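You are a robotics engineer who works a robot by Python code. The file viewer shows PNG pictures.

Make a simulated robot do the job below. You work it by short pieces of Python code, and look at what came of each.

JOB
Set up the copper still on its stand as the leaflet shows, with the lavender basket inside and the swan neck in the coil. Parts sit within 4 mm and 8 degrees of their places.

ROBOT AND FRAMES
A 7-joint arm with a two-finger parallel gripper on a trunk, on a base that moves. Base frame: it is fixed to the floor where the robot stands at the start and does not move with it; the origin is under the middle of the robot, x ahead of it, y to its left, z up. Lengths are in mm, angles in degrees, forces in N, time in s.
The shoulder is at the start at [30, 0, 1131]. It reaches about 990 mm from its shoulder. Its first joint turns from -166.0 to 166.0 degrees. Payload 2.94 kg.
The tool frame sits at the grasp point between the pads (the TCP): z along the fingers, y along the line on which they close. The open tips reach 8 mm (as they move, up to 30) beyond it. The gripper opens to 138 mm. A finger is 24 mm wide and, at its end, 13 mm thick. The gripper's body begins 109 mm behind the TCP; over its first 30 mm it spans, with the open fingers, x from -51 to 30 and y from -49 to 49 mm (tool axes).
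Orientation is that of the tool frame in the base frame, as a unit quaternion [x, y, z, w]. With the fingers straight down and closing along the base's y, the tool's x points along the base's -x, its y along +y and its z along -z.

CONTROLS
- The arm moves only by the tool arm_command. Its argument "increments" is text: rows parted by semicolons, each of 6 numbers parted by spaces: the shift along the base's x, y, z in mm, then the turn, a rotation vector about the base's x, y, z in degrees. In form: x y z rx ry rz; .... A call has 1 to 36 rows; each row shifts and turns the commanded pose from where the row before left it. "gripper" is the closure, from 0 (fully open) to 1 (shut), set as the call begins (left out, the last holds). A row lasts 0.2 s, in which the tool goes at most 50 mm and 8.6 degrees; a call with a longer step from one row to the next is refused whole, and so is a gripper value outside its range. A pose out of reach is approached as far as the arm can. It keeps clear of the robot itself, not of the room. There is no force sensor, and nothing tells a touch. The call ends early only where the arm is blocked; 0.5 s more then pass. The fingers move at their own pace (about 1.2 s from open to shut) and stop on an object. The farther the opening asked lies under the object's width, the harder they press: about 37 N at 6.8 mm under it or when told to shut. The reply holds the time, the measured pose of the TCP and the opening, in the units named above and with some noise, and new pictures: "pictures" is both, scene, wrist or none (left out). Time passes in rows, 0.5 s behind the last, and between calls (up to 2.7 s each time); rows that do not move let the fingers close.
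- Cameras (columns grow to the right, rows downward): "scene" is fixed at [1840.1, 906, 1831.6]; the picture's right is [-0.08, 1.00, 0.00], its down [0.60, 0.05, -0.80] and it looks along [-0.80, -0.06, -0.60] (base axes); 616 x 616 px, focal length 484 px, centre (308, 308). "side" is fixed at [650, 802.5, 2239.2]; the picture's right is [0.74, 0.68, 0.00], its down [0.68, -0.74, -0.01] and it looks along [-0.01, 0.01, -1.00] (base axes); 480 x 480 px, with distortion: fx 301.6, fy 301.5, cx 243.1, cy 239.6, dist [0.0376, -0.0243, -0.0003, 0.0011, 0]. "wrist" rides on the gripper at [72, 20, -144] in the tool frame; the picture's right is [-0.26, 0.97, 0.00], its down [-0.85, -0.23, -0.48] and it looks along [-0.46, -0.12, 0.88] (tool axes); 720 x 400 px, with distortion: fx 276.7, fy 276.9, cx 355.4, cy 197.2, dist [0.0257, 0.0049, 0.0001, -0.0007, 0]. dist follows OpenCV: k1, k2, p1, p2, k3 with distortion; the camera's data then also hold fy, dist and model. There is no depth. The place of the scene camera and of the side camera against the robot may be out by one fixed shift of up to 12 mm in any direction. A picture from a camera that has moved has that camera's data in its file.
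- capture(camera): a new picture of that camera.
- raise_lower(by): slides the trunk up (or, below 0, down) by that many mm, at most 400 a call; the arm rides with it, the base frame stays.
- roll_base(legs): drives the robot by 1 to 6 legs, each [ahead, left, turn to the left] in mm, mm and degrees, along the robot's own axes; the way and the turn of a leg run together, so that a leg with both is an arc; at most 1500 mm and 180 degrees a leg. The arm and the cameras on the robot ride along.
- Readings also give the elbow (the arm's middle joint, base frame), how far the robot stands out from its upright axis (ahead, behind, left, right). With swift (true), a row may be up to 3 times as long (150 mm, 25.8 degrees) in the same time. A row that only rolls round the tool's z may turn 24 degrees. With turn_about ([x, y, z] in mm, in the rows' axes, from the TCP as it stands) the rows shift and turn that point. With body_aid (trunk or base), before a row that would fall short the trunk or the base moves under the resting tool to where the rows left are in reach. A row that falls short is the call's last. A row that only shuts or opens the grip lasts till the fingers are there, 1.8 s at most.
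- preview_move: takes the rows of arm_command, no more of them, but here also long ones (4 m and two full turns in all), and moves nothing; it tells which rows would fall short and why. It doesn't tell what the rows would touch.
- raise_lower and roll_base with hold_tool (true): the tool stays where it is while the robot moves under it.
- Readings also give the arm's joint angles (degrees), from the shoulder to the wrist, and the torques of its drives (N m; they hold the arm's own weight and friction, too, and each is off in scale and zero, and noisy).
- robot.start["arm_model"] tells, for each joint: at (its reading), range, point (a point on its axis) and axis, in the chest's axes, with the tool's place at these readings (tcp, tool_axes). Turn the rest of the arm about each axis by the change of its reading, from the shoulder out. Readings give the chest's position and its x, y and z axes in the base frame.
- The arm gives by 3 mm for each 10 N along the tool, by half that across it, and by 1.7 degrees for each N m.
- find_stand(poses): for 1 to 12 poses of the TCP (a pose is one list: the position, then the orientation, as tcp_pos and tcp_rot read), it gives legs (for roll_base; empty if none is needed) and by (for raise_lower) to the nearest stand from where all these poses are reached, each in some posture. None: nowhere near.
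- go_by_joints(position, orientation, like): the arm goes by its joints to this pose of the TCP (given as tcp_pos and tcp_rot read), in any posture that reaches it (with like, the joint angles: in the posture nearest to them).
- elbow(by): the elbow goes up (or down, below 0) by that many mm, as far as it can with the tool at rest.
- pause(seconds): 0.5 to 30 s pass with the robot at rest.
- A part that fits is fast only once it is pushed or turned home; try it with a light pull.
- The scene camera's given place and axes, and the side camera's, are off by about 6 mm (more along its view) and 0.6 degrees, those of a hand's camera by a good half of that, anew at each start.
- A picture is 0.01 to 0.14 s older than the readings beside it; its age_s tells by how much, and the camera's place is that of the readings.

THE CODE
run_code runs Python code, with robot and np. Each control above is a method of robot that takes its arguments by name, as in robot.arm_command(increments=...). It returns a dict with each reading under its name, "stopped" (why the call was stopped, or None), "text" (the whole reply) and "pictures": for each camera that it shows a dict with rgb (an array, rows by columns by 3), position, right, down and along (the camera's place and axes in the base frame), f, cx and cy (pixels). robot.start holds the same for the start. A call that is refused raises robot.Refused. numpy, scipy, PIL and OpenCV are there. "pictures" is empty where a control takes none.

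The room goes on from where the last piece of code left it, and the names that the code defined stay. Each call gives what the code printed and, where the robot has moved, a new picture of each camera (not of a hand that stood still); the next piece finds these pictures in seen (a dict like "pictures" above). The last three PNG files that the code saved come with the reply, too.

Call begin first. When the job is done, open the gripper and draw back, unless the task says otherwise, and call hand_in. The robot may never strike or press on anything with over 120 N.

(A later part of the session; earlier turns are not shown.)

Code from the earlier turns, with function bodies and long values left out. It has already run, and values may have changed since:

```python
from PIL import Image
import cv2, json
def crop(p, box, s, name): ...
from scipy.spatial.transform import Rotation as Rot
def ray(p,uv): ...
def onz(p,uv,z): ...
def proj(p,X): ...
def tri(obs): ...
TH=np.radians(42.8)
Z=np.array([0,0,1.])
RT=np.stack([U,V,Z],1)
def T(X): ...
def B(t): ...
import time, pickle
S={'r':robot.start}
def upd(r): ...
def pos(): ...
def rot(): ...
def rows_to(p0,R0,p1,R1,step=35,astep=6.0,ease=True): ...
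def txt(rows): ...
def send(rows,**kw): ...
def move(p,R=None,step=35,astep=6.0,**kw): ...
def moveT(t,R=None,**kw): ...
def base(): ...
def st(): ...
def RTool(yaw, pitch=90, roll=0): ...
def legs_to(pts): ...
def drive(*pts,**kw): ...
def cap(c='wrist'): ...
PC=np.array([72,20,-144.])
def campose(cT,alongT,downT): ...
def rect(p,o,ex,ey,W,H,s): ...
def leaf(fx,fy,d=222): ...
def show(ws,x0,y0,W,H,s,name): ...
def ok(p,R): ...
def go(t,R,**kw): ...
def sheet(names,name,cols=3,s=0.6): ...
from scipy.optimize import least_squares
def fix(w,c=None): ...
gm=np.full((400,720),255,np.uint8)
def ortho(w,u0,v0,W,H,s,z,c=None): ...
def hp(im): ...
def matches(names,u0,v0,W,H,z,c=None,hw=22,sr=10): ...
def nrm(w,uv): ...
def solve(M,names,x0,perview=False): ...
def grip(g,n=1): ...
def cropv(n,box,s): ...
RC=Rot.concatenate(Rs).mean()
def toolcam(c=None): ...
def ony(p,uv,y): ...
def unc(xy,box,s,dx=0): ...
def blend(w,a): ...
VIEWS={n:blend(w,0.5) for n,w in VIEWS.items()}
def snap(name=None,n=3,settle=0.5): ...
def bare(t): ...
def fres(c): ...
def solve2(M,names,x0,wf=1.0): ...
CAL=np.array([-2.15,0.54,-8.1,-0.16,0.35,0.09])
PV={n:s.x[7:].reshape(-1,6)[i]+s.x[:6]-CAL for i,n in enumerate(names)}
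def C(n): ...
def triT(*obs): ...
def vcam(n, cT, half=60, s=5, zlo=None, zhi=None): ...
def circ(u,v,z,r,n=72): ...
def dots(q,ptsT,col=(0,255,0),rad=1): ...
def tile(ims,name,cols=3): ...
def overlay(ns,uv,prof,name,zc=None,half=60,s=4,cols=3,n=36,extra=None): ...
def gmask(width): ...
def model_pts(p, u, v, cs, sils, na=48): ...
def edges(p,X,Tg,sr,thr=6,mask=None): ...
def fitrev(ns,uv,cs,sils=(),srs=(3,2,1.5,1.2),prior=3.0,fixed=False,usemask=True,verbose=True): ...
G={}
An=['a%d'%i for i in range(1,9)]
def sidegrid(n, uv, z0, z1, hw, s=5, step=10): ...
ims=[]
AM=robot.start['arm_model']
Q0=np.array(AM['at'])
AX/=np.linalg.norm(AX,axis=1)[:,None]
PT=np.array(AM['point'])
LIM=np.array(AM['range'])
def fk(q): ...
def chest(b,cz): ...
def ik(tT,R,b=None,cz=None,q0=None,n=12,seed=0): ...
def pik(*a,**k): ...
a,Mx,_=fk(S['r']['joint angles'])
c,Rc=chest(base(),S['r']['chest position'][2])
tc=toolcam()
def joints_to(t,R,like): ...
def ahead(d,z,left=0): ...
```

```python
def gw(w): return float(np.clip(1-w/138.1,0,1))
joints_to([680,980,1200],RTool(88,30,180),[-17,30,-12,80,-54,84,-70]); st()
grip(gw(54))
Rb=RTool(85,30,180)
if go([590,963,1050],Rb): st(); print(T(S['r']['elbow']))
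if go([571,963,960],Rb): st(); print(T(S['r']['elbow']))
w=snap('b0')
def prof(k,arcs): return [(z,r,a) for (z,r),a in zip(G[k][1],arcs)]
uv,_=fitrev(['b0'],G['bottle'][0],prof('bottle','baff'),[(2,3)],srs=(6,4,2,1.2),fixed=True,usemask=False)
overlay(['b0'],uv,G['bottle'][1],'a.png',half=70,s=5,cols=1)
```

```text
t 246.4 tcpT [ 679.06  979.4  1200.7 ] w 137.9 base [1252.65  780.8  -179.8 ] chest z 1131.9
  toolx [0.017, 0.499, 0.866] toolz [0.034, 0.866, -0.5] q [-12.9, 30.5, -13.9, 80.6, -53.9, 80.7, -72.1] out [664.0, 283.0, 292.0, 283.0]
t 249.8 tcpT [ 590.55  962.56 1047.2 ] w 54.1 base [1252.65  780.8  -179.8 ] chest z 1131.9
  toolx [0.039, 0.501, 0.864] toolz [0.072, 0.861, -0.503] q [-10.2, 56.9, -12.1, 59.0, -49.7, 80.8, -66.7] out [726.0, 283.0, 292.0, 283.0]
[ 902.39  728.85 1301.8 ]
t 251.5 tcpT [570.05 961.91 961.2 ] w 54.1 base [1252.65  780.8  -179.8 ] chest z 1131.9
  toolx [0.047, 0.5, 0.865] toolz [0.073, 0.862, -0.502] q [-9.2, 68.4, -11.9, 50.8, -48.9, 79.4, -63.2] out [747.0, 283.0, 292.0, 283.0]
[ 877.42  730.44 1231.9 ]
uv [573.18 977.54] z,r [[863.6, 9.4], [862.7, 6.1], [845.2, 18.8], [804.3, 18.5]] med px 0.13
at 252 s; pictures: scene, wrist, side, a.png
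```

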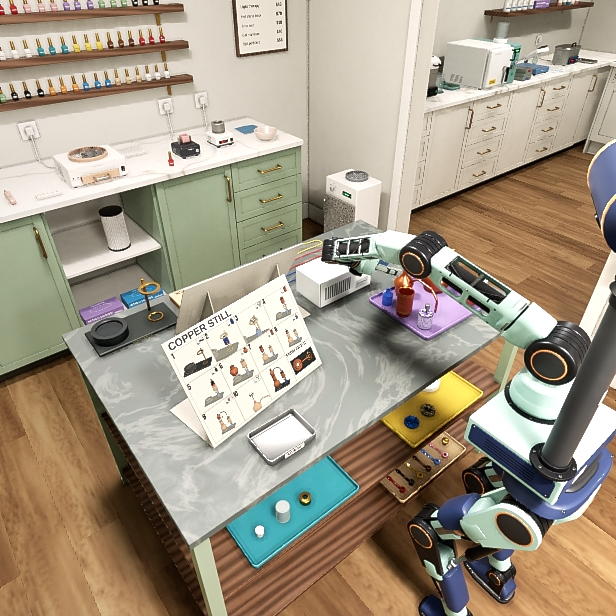

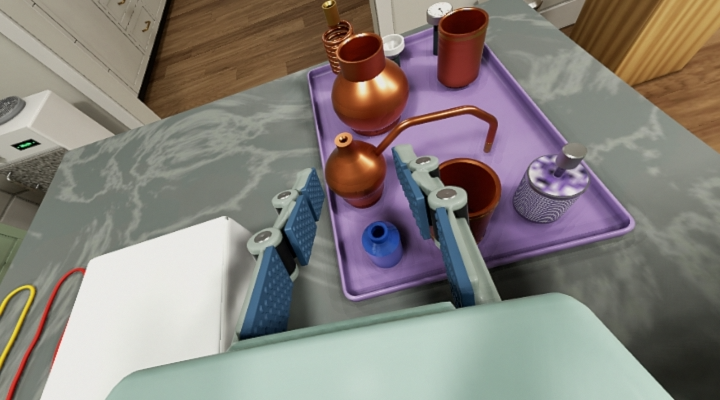

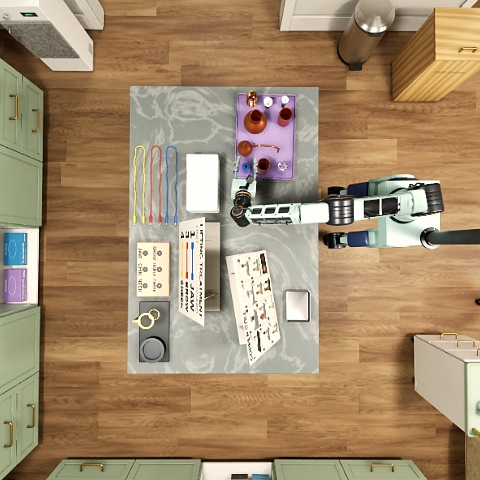

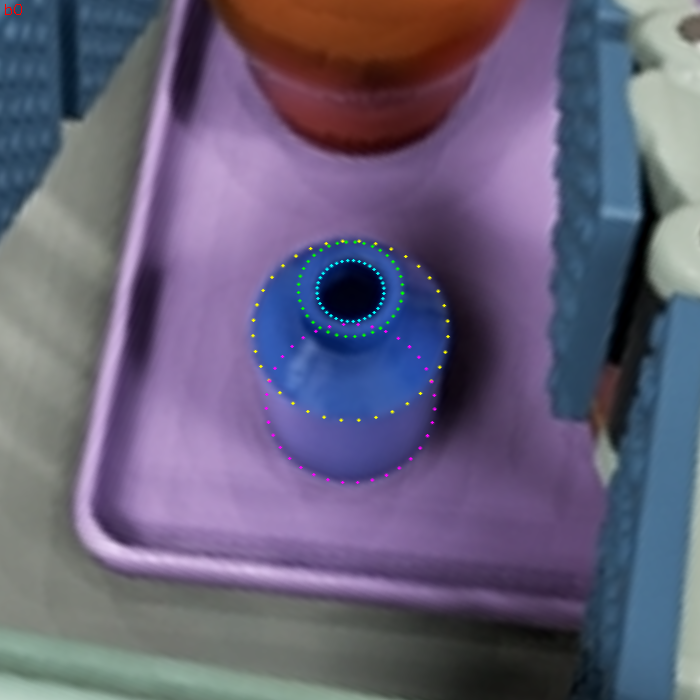

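```python
def tool(w):
    Rw=Rot.from_matrix(np.stack([w['right'],w['down'],w['along']],1)); Rt=Rw*RC.inv(); return T(w['position']-Rt.apply(PC)),Rt
def toT(R,v): return RT.T@R.apply(v)
def rel(dT,rvT=(0,0,0),step=10,astep=3,**kw):
    d=RT@np.array(dT,float);rv=RT@np.array(rvT,float)
    n=int(max(1,np.ceil(np.linalg.norm(d)/step),np.ceil(np.linalg.norm(rv)/astep)))
    return send([np.r_[d,rv]/n]*n,**kw)
def fine(t,R,it=2,step=12,tol=0.7,verbose=True):
    for i in range(it+1):
        w=snap(n=1); p,Rt=tool(w); e=np.array(t)-p; rv=RT.T@np.degrees((R*Rt.inv()).as_rotvec())
        if i==it or (np.linalg.norm(e)<tol and np.linalg.norm(rv)<0.25): break
        r=rel(e,rv,step)
        if r.get('stopped'): break
    if verbose: print('fine: at',p,'err',e,rv)
    return w
gp=np.array([573,977.4,833]); tb=gp-toT(Rb,[0,0,14]); print(tb)
fine(tb+[0,0,60],Rb,1)
w=snap('b1'); uv,_=fitrev(['b1'],G['bottle'][0],prof('bottle','baff'),[(2,3)],srs=(4,2,1.2),fixed=True,usemask=False)
Image.fromarray(w['rgb']).save('a.png')
fine(tb,Rb,2)
w=snap('b2'); uv,_=fitrev(['b2'],G['bottle'][0],prof('bottle','baff'),[(2,3)],srs=(4,2,1.2),fixed=True,usemask=False)
p,Rt=tool(w);print('bottle in tool',Rt.inv().apply(RT@(np.r_[uv,833]-p)))
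overlay(['b2'],uv,G['bottle'][1],'b.png',half=70,s=5,cols=1);st()
```

```text
[571.94 965.32 840.  ]
fine: at [570.33 965.84 902.28] err [ 1.61 -0.52 -2.28] [-0.13 -0.01  0.11]
uv [572.15 978.69] z,r [[863.6, 9.4], [862.7, 6.1], [845.2, 18.8], [804.3, 18.5]] med px 0.32
fine: at [571.29 964.57 840.92] err [ 0.65  0.75 -0.92] [-0.13 -0.04 -0.04]
uv [571.96 976.84] z,r [[863.6, 9.4], [862.7, 6.1], [845.2, 18.8], [804.3, 18.5]] med px 0.21
bottle in tool [-0.76 -0.39 14.58]
t 259.1 tcpT [571.11 965.56 840.4 ] w 54.1 base [1252.65  780.8  -179.8 ] chest z 1131.9
  toolx [0.043, 0.496, 0.867] toolz [0.074, 0.864, -0.498] q [-8.4, 82.9, -12.0, 41.9, -48.3, 77.0, -58.2] out [748.0, 283.0, 292.0, 283.0]
at 259 s; pictures: scene, wrist, side, a.png, b.png
```

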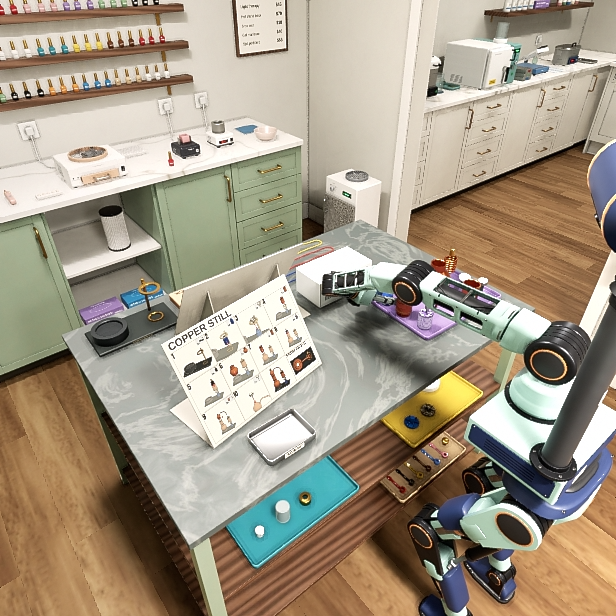

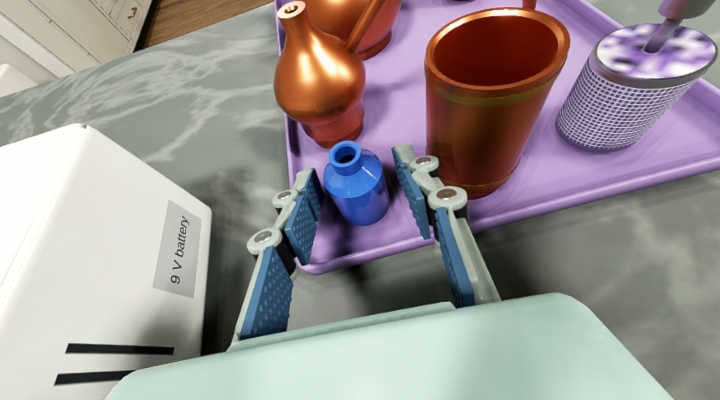

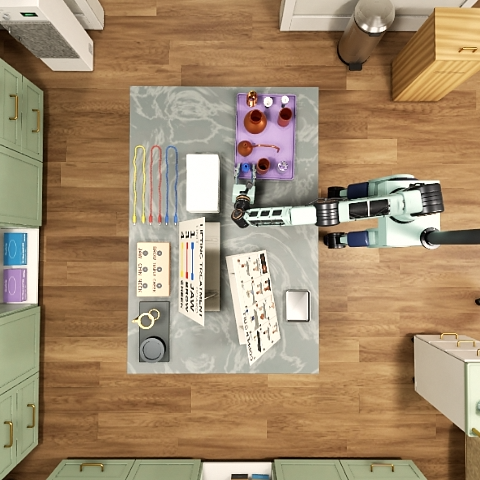

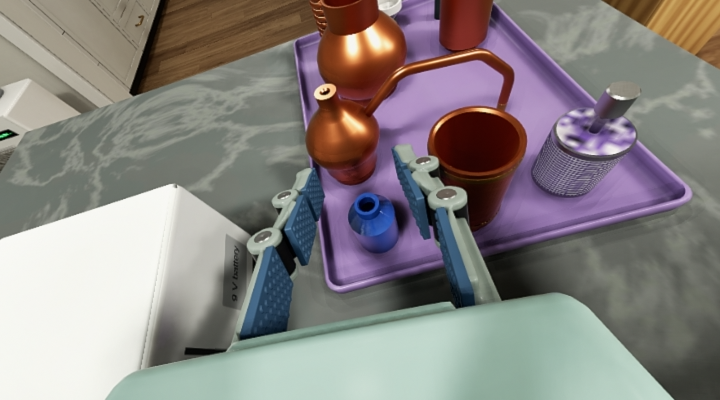

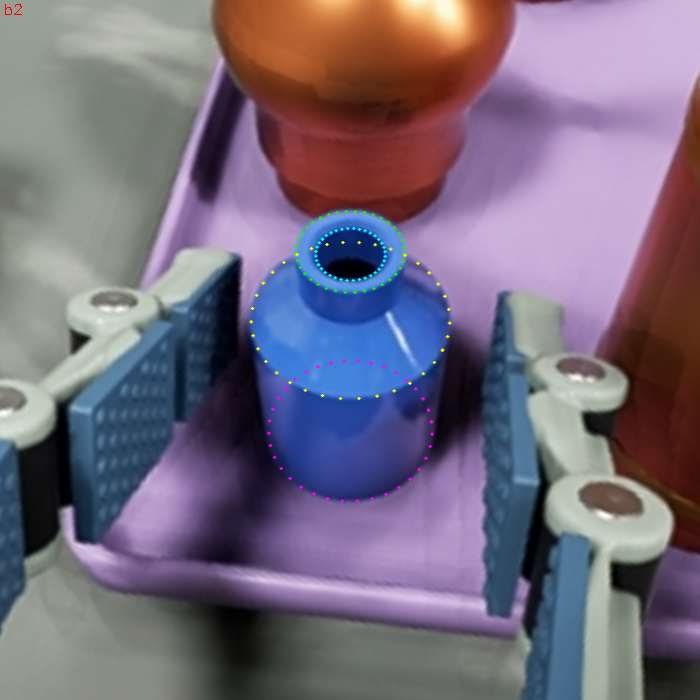

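```python
def pcam(p,Ro,to):
    q=dict(p); q['position']=B(Ro.T@(T(p['position'])-to))
    for k in('right','down','along'): q[k]=RT@Ro.T@RT.T@p[k]
    return q
def held_pose(w,H):
    p,Rt=tool(w); M=RT.T@Rt.as_matrix(); return M@H[0], p+M@H[1]
def to_hand(w,Ro,to):
    p,Rt=tool(w); M=RT.T@Rt.as_matrix(); return M.T@Ro, M.T@(np.array(to)-p)
def CV(n): return C(n) if isinstance(n,str) else fix(n)
def fitheld(w,H,cs,sils=(),sig=(1.5,0.7,1.5,2,1,2),srs=(3,2,1.3),mask=None,piv=(0,0,14),verbose=True):
    # H: object in the tool frame; perturb in tool axes about the pad centre
    p=fix(w);piv=np.array(piv,float)
    def mk(x):
        d=Rot.from_rotvec(np.radians(x[3:])).as_matrix(); return d@H[0], d@(H[1]-piv)+piv+x[:3]
    x=np.zeros(6)
    for sr in srs:
        q=pcam(p,*held_pose(w,mk(x))); e,n,g=edges(q,*model_pts(q,0,0,cs,sils),sr,mask=mask)
        def f(x):
            q=pcam(p,*held_pose(w,mk(x))); r=np.sum((proj(q,B(model_pts(q,0,0,cs,sils)[0]))-e)*n,1)[g]/0.6
            return np.r_[r/np.sqrt(np.sqrt(1+4*r*r)),x/np.array(sig)]
        s=least_squares(f,x);x=s.x
    if verbose: print('held change',x,'+-',np.sqrt(np.diag(np.linalg.inv(s.jac.T@s.jac))),'med px %.2f'%(np.median(np.abs(s.fun))*.6),g.sum())
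    return mk(x)
def drawheld(q,w,H,cs,n=36):
    Ro,to=held_pose(w,H)
    for i,c in enumerate(cs): dots(q,circ(0,0,c[0],c[1],n)@Ro.T+to,[(0,255,0),(0,255,255),(255,255,0),(255,0,255)][i%4])
def relprof(k,arcs,z0=804.2): return [(z-z0,r,a) for (z,r),a in zip(G[k][1],arcs)]
csb=relprof('bottle','baff')
H0=to_hand(VIEWS['b2'],np.eye(3),[uv[0],uv[1],804.2])
Hb2=fitheld(VIEWS['b2'],H0,csb,[(2,3)],sig=(1.5,1.5,1.5,.01,.01,.01))
grip(gw(42));grip(gw(29));print(S['r']['width'])
w=snap('b3'); Hb=fitheld(w,H0,csb,[(2,3)])
rel([0,0,40],step=8); w=snap('b4'); Hb=fitheld(w,H0,csb,[(2,3)]); print(S['r']['width'])
Ro,to=held_pose(w,Hb);print(to,Ro[:,2]*57.3)
q=vcam('b4',to+[0,0,30],60,6);drawheld(q,w,Hb,csb);tile([q['rgb']],'a.png',1)
```

```text
held change [ 0.27  0.06 -0.6   0.    0.    0.  ] +- [0.14 0.07 0.32 0.01 0.01 0.01] med px 0.17 139
36.4
held change [-0.49  0.49 -0.08  0.39  0.37  0.71] +- [0.21 0.09 0.41 1.73 0.26 1.02] med px 0.14 139
held change [-0.45  0.63 -0.15  0.25  0.38  0.46] +- [0.21 0.09 0.42 1.73 0.27 1.01] med px 0.14 138
36.4
[573.53 977.76 845.76] [ 0.01 -0.2  57.3 ]
at 263 s; pictures: scene, wrist, side, a.png
```

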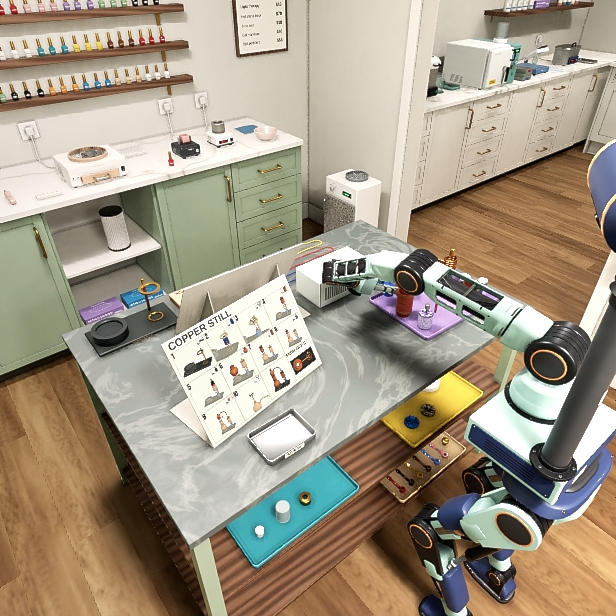

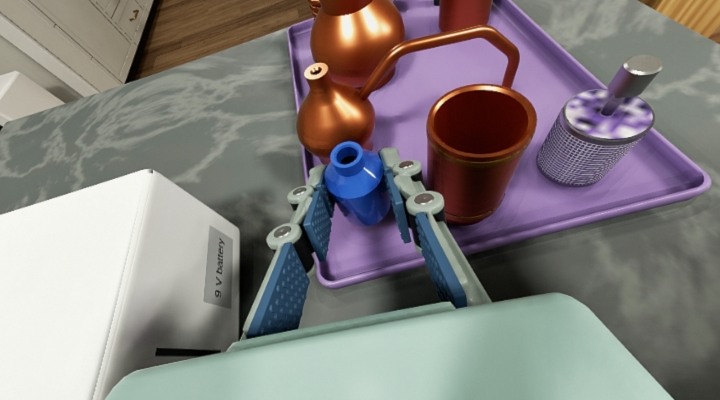

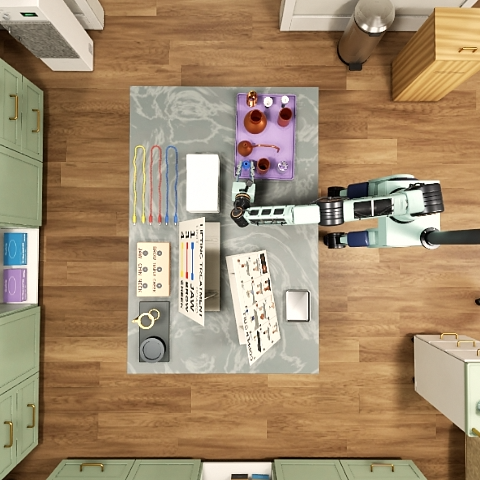

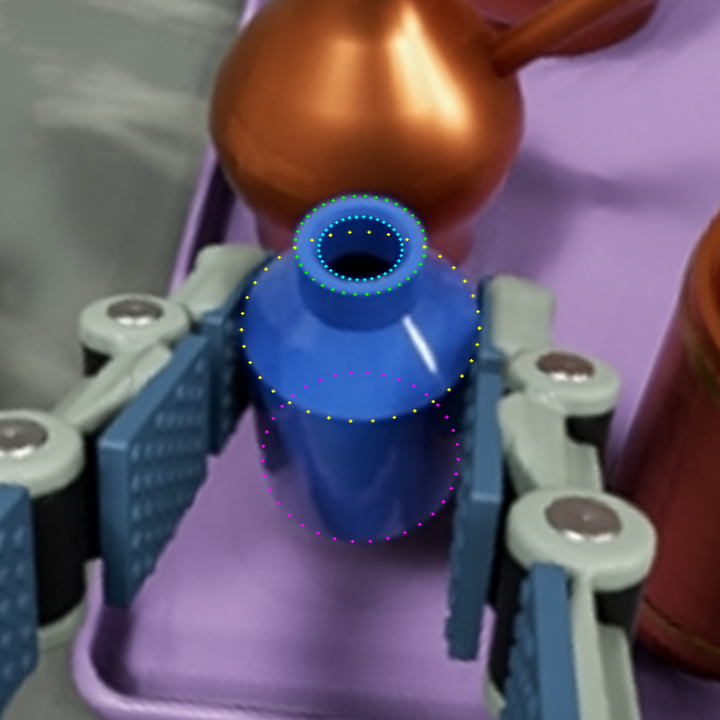

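```python
p=T(pos())
go([p[0],p[1],1000],Rb); go([740,950,1220],Rb); st()
drive((1320,0,180),(912,-420,90),(700,-340,125))
st()
Rb2=RTool(112,30,180)
pik([180,120,1080],Rb2,q0=[0,50,0,80,-130,40,-40]);pik([151,282,850],Rb2,q0=[0,50,0,80,-130,40,-40])
```

```text
move err [-1.3  2.4  1.3]
t 267.5 tcpT [ 740.71  951.49 1220.9 ] w 36.4 base [1252.58  780.73 -179.8 ] chest z 1131.9
  toolx [0.048, 0.5, 0.865] toolz [0.074, 0.862, -0.502] q [-19.1, 22.1, -15.8, 90.1, -53.1, 85.3, -67.8] out [575.0, 283.0, 292.0, 283.0]
base [1303.62   -7.95  178.5 ] want (1320, 0, 180)
base [ 901.85 -437.7    89.8 ] want (912, -420, 90)
base [ 700.07 -339.3   124.2 ] want (700, -340, 125)
t 283.4 tcpT [ 554.06  177.1  1221.3 ] w 36.4 base [ 700.07 -339.3   124.2 ] chest z 1132.2
  toolx [0.441, 0.241, 0.865] toolz [0.754, 0.424, -0.502] q [-19.1, 22.0, -15.8, 90.1, -53.1, 85.3, -67.7] out [575.0, 283.0, 292.0, 283.0]
  cost 0.01 [ -30.   27.   -2.  107. -100.   34.  -54.] elbow [ 508. -229. 1437.]
  cost 0.04 [ -18.   67.   -4.   76. -127.   29.  -31.] elbow [ 414. -100. 1243.]
at 283 s; pictures: scene, wrist, side
```

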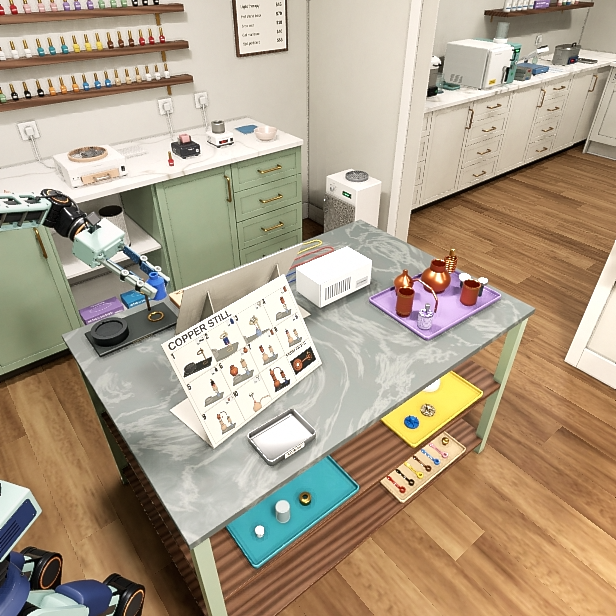

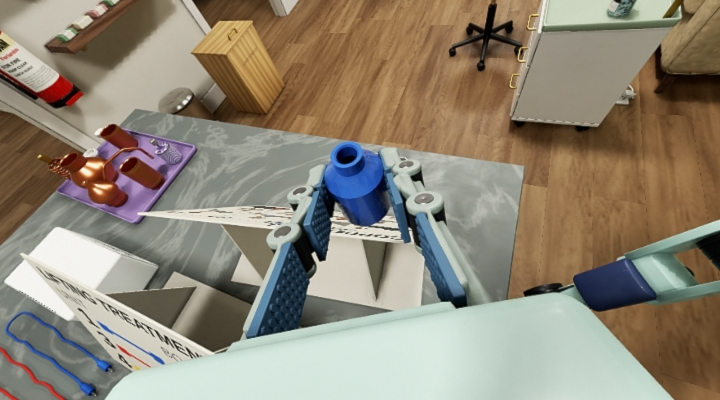

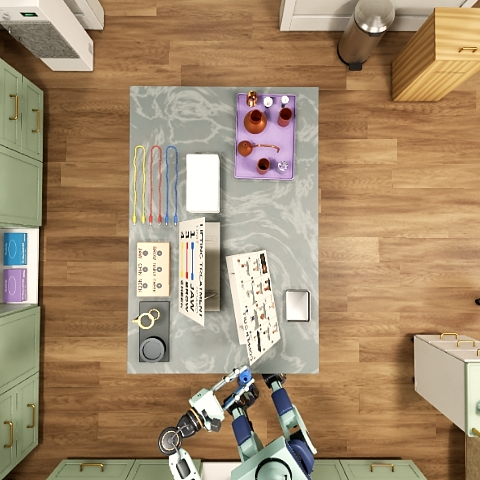

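```python
AXC=np.array([146.5,293.3]); ZP=816.5
def pose_for(H,to,yaw):
    # tool pose that puts the held part upright with its origin at to; tool z heads along yaw
    a=H[0][:,2]; zt=np.array([0,0,1.]); h=zt-a*(a@zt)
    if np.linalg.norm(h)<0.3: h=np.array([-1.,0,0]); h=h-a*(a@h)
    h/=np.linalg.norm(h); A=np.stack([h,np.cross(a,h),a],1)
    y=np.radians(yaw);hw=np.array([np.cos(y),np.sin(y),0]);Wm=np.stack([hw,np.cross(Z,hw),Z],1)
    M=Wm@A.T; return np.array(to,float)-M@H[1], Rot.from_matrix(RT@M)
def back(yaw,d): return -d*np.array([np.cos(np.radians(yaw)),np.sin(np.radians(yaw)),0])
tb,Rb2=pose_for(Hb,[*AXC,ZP],118); print(tb)
go([300,100,1220],RTool(75,30,180)); st()
go(tb+back(118,90)+[0,0,330],Rb2); st()
go(tb+back(118,90)+[0,0,120],Rb2); st(); print(T(S['r']['elbow']))
w=snap('b5'); Hb=fitheld(w,Hb,csb,[(2,3)])
LOW=[(820,25.6),(820,19.8)]
q=vcam('b5',[*AXC,870],100,4)
for z,r in LOW+G['high'][1]: dots(q,circ(*AXC,z,r,36))
tile([q['rgb']],'a.png',1)
```

```text
[151.86 282.71 853.62]
t 286.6 tcpT [ 300.56  102.34 1220.1 ] w 36.4 base [ 699.72 -339.25  124.3 ] chest z 1132.2
  toolx [0.128, 0.484, 0.866] toolz [0.228, 0.835, -0.501] q [-34.1, 18.3, -2.1, 94.9, -63.7, 71.6, -73.6] out [632.0, 283.0, 313.0, 283.0]
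t 289.2 tcpT [ 194.5  201.5 1181.4] w 36.4 base [ 699.72 -339.25  124.3 ] chest z 1132.2
  toolx [-0.246, 0.437, 0.865] toolz [-0.411, 0.762, -0.501] q [-19.0, 21.1, -3.6, 97.7, -79.6, 18.4, -89.1] out [765.0, 283.0, 292.0, 283.0]
t 291.5 tcpT [193.11 202.79 975.9 ] w 36.4 base [ 699.72 -339.25  124.3 ] chest z 1132.2
  toolx [-0.246, 0.444, 0.861] toolz [-0.408, 0.758, -0.508] q [-13.0, 40.7, 4.1, 104.5, -136.8, 30.7, -30.0] out [767.0, 283.0, 292.0, 283.0]
[ 488.61 -139.81 1380.1 ]
held change [-0.14 -0.07  0.2  -0.02 -0.09 -0.04] +- [0.22 0.1  0.43 1.73 0.25 1.02] med px 0.15 139
at 292 s; pictures: scene, wrist, side, a.png
```

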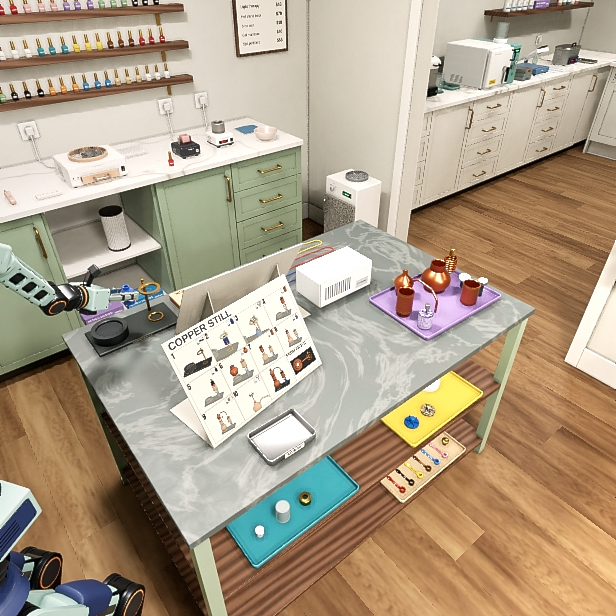

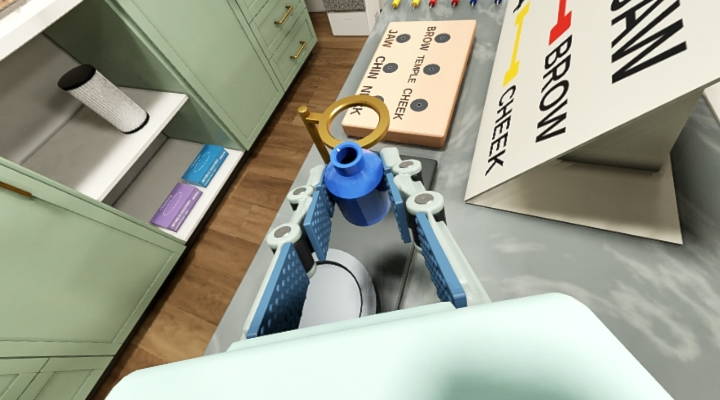

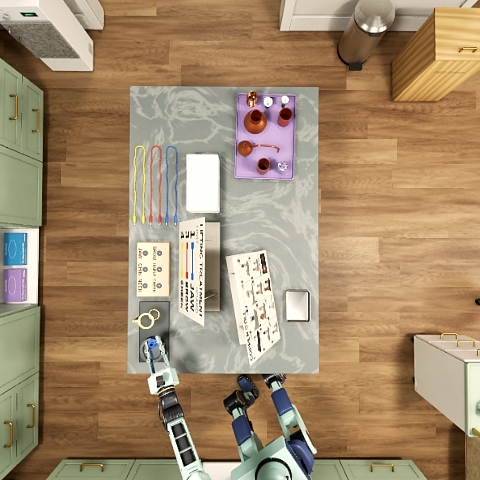

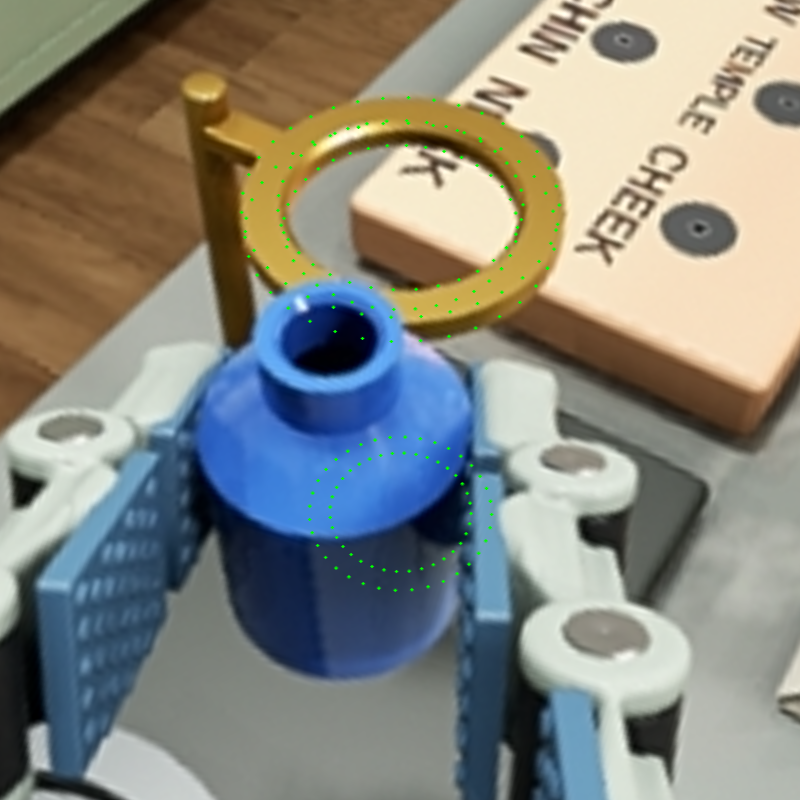

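```python
go(tb+back(118,90)+[0,0,20],Rb2,step=20); w=snap('b6')
def tipz(wd): return np.interp(wd,[0,20,40,69,104,138],[28,28.5,28.5,27,20,8])
def handmask(w,held=None):
    m=np.full((400,720),255,np.uint8); tc=toolcam(); wd=w['width']; tz=tipz(wd)
    cv2.fillPoly(m,[np.array([(95,400),(118,365),(228,343),(240,333),(455,296),(580,286),(690,400)])],0)
    def hull(P3):
        h=cv2.convexHull(np.clip(proj(tc,P3),-2000,2000).round().astype(np.int32)); cv2.fillConvexPoly(m,h,0)
    for sg in(-1,1):
        hull([(x,sg*y,z) for x in(-14,14) for y in(wd/2-1,wd/2+14) for z in(tz+1,tz-35)])
        hull([(x,sg*y,z) for x in(-14,17) for y in(wd/2-1,wd/2+22) for z in(tz-28,tz-74)])
        hull([(x,sg*y,z) for x in(-16,18) for y,z in((wd/2+2,tz-66),(wd/2+26,tz-66),(wd/2+26,tz-88),(18,-109),(49,-109))])
    if held is not None:
        H,cs=held
        cc=sorted([c[:2] for c in cs])
        for a,b in zip(cc[:-1],cc[1:]): hull(np.vstack([circ(0,0,a[0],a[1]+1.5,24),circ(0,0,b[0],b[1]+1.5,24)])@H[0].T+H[1])
    return cv2.erode(m,np.ones((5,5),np.uint8))
for n in VIEWS: VIEWS[n]['mask']=handmask(VIEWS[n],(Hb,[(0,19),(42,19),(60,10)]) if n in('b5','b6') else None)
im=VIEWS['b6']['rgb'].copy();im[VIEWS['b6']['mask']==0]//=2
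im2=VIEWS['a3']['rgb'].copy();im2[VIEWS['a3']['mask']==0]//=2
tile([im,im2],'a.png',1)
D1=triT(('a3',(230,167)),('a4',(147,200)),('b5',(420,105)),('a2',(385,229)));print(D1)
D2=triT(('a3',(265,202)),('a2',(411,226)),('a5',(615,135)));print(D2)
im,m=ortho(VIEWS['b5'],60,340,190,260,4,D1[0][2]);im2,m=ortho(VIEWS['a3'],60,340,190,260,4,D1[0][2]);tile([im,im2],'b.png',2)
```

```text
move err [-2.17 -2.99 -1.48]
(array([168.14, 447.34, 807.68]), [3.6, 14.7, 4.9, 18.4])
(array([108.03, 430.22, 830.58]), [0.4, 0.4, 0.1])
at 295 s; pictures: scene, wrist, side, a.png, b.png
```

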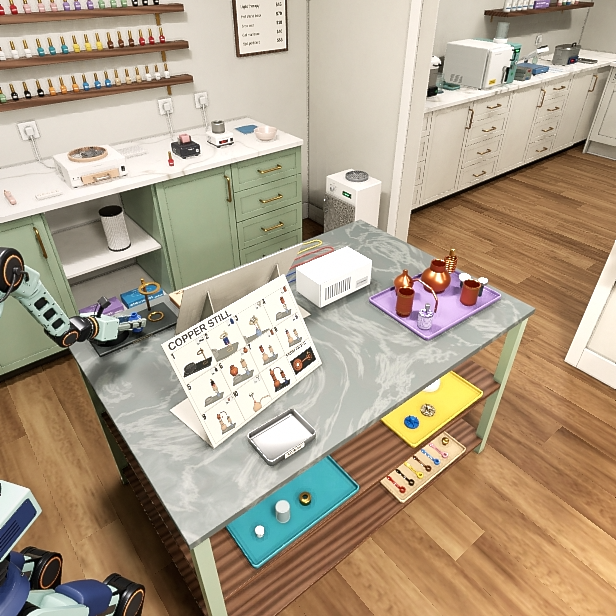

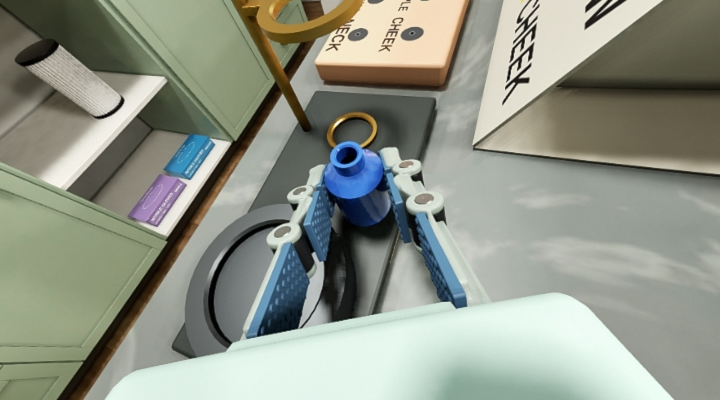

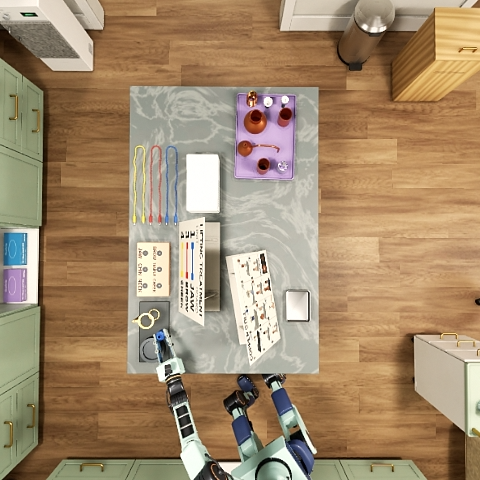

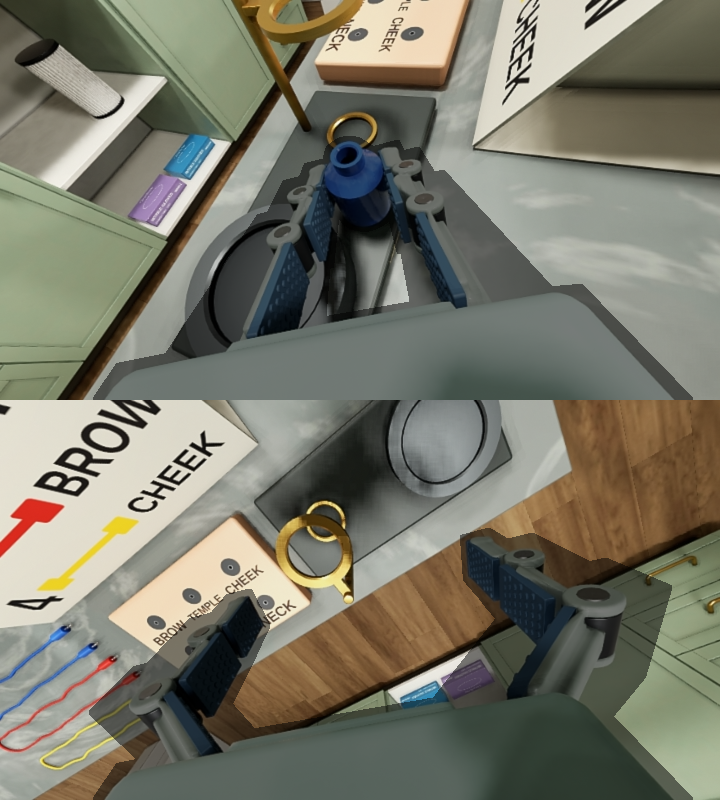

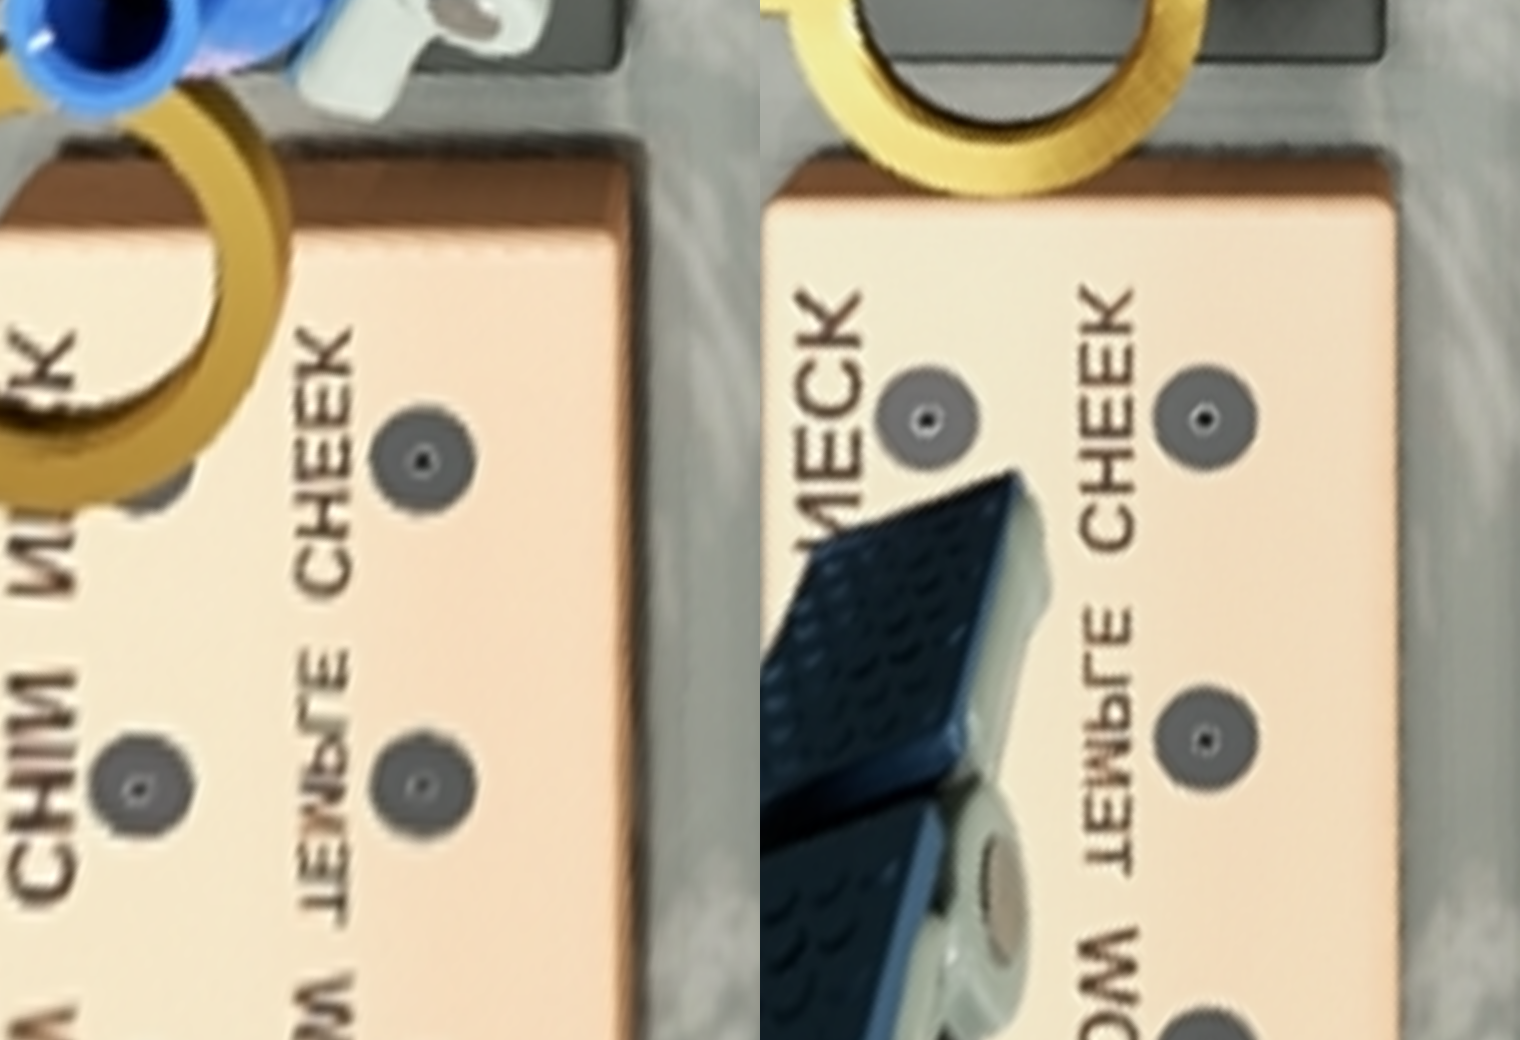

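```python
_mp=model_pts
def model_pts(p,u,v,cs,sils,na=48):
    c2=[(c[0],c[1],None if c[2]=='t' else c[2]) for c in cs]
    out=[_mp(p,u,v,c2,sils,na)] if (any(c[2] for c in c2) or sils) else []
    cam=T(p['position'])
    for z,r,arc in cs:
        if arc=='t':
            a=np.linspace(0,2*np.pi,32,endpoint=False);X=np.c_[u+r*np.cos(a),v+r*np.sin(a),np.full(32,z)];t=np.c_[-np.sin(a),np.cos(a),0*a]
            n=np.cross(X-cam,t);n/=np.linalg.norm(n,axis=1)[:,None]
            out+= [(X+2.8*n,t),(X-2.8*n,t)]
    return np.vstack([o[0] for o in out]),np.vstack([o[1] for o in out])
LM={'high':[146.5,293.1,[(937.9,33,'b'),(930.7,33,'f')],[]],'low':[146.6,293.5,[(820,22.7,'t')],[]],
    'burner':[146.9,139,[(848.3,55.8,'a'),(840.6,40.6,'b')],[]],'post':[94.4,293.8,[(825,4.5,None),(925,4.5,None)],[(0,1)]]}
for i,(a,b) in enumerate([(108,430),(172,430),(108,505),(172,505)]): LM['d%d'%i]=[a,b,[(830.6,12,'a')],[]]
SIG=np.array([.6,.6,.6,.07,.07,.07])
def bundle(ns,LM,free,srs=(3,2,1.3),sig=SIG,verbose=True):
    keys=list(LM); lx0=np.concatenate([np.r_[LM[k][0],LM[k][1],np.array([c[:2] for c in LM[k][2]]).ravel()] for k in free]) if free else np.zeros(0)
    def unpack(lx):
        L=dict(LM);i=0
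        for k in free:
            n=len(LM[k][2]);L[k]=[lx[i],lx[i+1],[(lx[i+2+2*j],lx[i+3+2*j],LM[k][2][j][2]) for j in range(n)],LM[k][3]];i+=2+2*n
        return L
    def allpts(p,L):
        o=[model_pts(p,*L[k]) for k in keys]; return np.vstack([a for a,b in o]),np.vstack([b for a,b in o])
    nl=len(lx0);x=np.r_[lx0,np.concatenate([PV.get(n,np.zeros(6)) for n in ns])]
    for sr in srs:
        E=[]
        for i,n in enumerate(ns):
            p=fix(VIEWS[n],CAL+x[nl+6*i:nl+6*i+6]);X,Tg=allpts(p,unpack(x[:nl]));e,nn,g=edges(p,X,Tg,sr,thr=12,mask=VIEWS[n].get('mask',gm))
            d=B(X)-p['position'];g&=(d@p['along'])>0.45*np.linalg.norm(d,axis=1);E.append((e,nn,g))
        def fv(i,L,c):
            p=fix(VIEWS[ns[i]],CAL+c);e,nn,g=E[i];r=np.sum((proj(p,B(allpts(p,L)[0]))-e)*nn,1)[g]/0.5
            return np.sign(r)*np.sqrt(np.log1p(r*r))*0.7
        def f(x):
            L=unpack(x[:nl]);return np.concatenate([fv(i,L,x[nl+6*i:nl+6*i+6]) for i in range(len(ns))]+[(x[:nl]-lx0)/3,(x[nl:].reshape(-1,6)/sig).ravel()])
        sp=None
        if len(ns)>1:
            m=[E[i][2].sum() for i in range(len(ns))];sp=np.zeros((sum(m)+len(x),len(x)));o=0
            for i,k in enumerate(m): sp[o:o+k,:nl]=1;sp[o:o+k,nl+6*i:nl+6*i+6]=1;o+=k
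            sp[o:]=np.eye(len(x))
        s=least_squares(f,x,jac_sparsity=sp,max_nfev=12,x_scale='jac');x=s.x
    for i,n in enumerate(ns):
        PV[n]=x[nl+6*i:nl+6*i+6]
        if verbose: print(n,PV[n],E[i][2].sum(),'med px %.2f'%(np.median(np.abs(fv(i,unpack(x[:nl]),PV[n])))/0.7*0.5))
    L=unpack(x[:nl])
    if verbose:
        for k in free: print(k,np.round(L[k][:2],2),np.round([c[:2] for c in L[k][2]],1).tolist())
    return L
t0=time.time()
LM=bundle(An+['b5','b6'],LM,list(LM));print(time.time()-t0)
def drawLM(q,L=None):
    for k,l in (L or LM).items(): dots(q,model_pts(q,*l)[0])
q=vcam('b6',[140,320,850],110,4);drawLM(q);tile([q['rgb']],'a.png',1)
```

```text
a1 [ 0.51  0.08  0.07 -0.    0.06  0.01] 281 med px 0.11
a2 [ 0.19  0.66 -0.52 -0.06  0.03 -0.  ] 357 med px 0.06
a3 [ 0.02 -0.14  0.13 -0.01  0.03 -0.01] 301 med px 0.10
a4 [-0.48  0.39 -0.48 -0.01 -0.02  0.04] 262 med px 0.10
a5 [ 0.07  0.12  0.12 -0.    0.    0.  ] 177 med px 0.06
a6 [-0.42 -0.33  0.11 -0.02  0.04 -0.02] 360 med px 0.13
a7 [ 0.42  0.28  0.36 -0.02  0.1   0.  ] 384 med px 0.13
a8 [-0.47 -0.38 -0.28 -0.01  0.02 -0.02] 388 med px 0.14
b5 [-0.43 -0.02 -0.12 -0.05  0.05  0.08] 231 med px 0.08
b6 [ 0.18  0.96  0.35 -0.08  0.05  0.04] 212 med px 0.09
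high [146.5  293.82] [[937.2, 33.6], [930.8, 33.6]]
low [146.8 293.9] [[819.0, 23.2]]
burner [146.8  139.19] [[847.8, 55.9], [840.0, 41.0]]
post [ 94.56 293.68] [[825.0, 4.7], [925.0, 4.7]]
d0 [107.75 429.31] [[831.8, 12.2]]
d1 [172.66 429.13] [[831.8, 12.2]]
d2 [107.89 504.19] [[831.8, 12.2]]
d3 [172.89 504.02] [[831.8, 12.2]]
61.110018491744995
at 295 s; pictures: a.png
```

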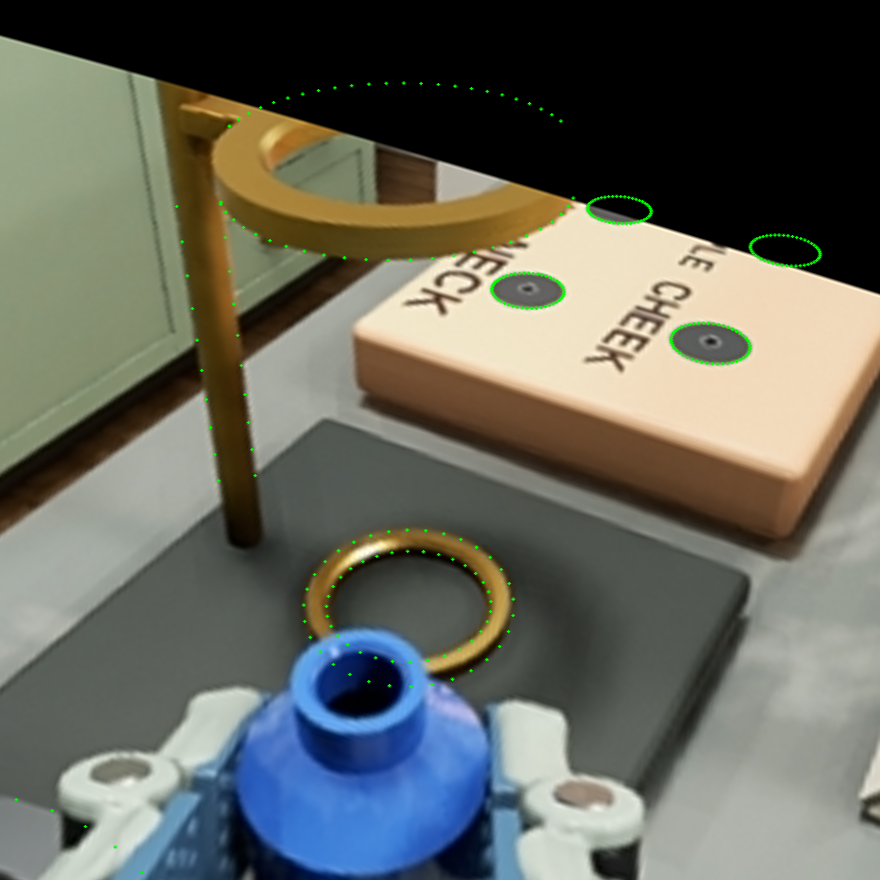

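```python
AXC=np.array([146.65,293.85]);BUR=np.array([146.8,139.2]);ZP=816.2
CNT=[0]
def look(held=None,L=None,name=None,n=2):
    CNT[0]+=1; name=name or 'v%d'%CNT[0]; w=snap(name,n); w['mask']=handmask(w,held)
    bundle([name],L or LM,[],verbose=False); w2=fix(w,PV[name]); w2['name']=name
    return w2
def err_to(w,H,to):
    Ro,t=held_pose(w,H); a=Ro[:,2]; return np.array(to)-t, np.degrees(np.cross(a,Z)), t
def relabout(w,H,e,rv,step=6):
    # turn about the part's origin and shift it by e
    p,Rt=tool(w);Ro,t=held_pose(w,H); d=Rot.from_rotvec(np.radians(rv)).apply(p-t)-(p-t)
    return rel(e+d,rv,step)
def servo(H,hp_,to,it=3,tol=0.5,step=8,L=None,tolz=1.0):
    for i in range(it+1):
        w=look((H,hp_),L); e,rv,t=err_to(w,H,to); print('  part at',t,'err',e,'tilt',rv[:2],'pv',PV[w['name']][:3],'w',w['width'])
        if i==it or (np.linalg.norm(e[:2])<tol and abs(e[2])<tolz and np.linalg.norm(rv)<0.5): break
        if relabout(w,H,e,rv if np.linalg.norm(rv)>0.25 else np.zeros(3),step).get('stopped'): break
    return w
hpb=[(0,19),(42,19),(60,10)]
w=servo(Hb,hpb,np.r_[AXC,832]+back(118,45),1,step=12)
w=servo(Hb,hpb,[*AXC,829],3)
Hb=fitheld(w,Hb,csb,[(2,3)])
q=vcam(w['name'],[*AXC,850],80,5);drawLM(q);drawheld(q,w,Hb,csb);tile([q['rgb']],'a.png',1);st()
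```

```text
part at [192.06 212.74 836.94] err [-24.28  41.38  -4.94] tilt [ 0.23 -0.17] pv [0.2  1.   0.36] w 36.4
  part at [166.38 252.27 831.14] err [1.39 1.85 0.86] tilt [-0.17  0.16] pv [-0.03 -0.47 -0.1 ] w 36.4
  part at [166.38 252.27 831.1 ] err [-19.73  41.58  -2.1 ] tilt [-0.17  0.16] pv [-0.08 -0.53 -0.02] w 36.4
  part at [145.66 294.84 830.02] err [ 0.99 -0.99 -1.02] tilt [-0.15  0.17] pv [-0.16 -0.38  0.21] w 36.4
  part at [146.44 294.26 828.81] err [ 0.21 -0.41  0.19] tilt [-0.14  0.19] pv [ 0.15 -0.93 -0.29] w 36.4
held change [-0.07  0.02  0.05 -0.06 -0.18 -0.12] +- [0.25 0.1  0.46 1.73 0.26 1.02] med px 0.15 134
t 300.5 tcpT [151.72 283.5  864.7 ] w 36.4 base [ 699.72 -339.25  124.3 ] chest z 1132.2
  toolx [-0.242, 0.438, 0.866] toolz [-0.399, 0.769, -0.5] q [-11.0, 63.5, 2.9, 79.9, -140.1, 28.5, -29.5] out [858.0, 283.0, 292.0, 283.0]
at 301 s; pictures: scene, wrist, side, a.png
```

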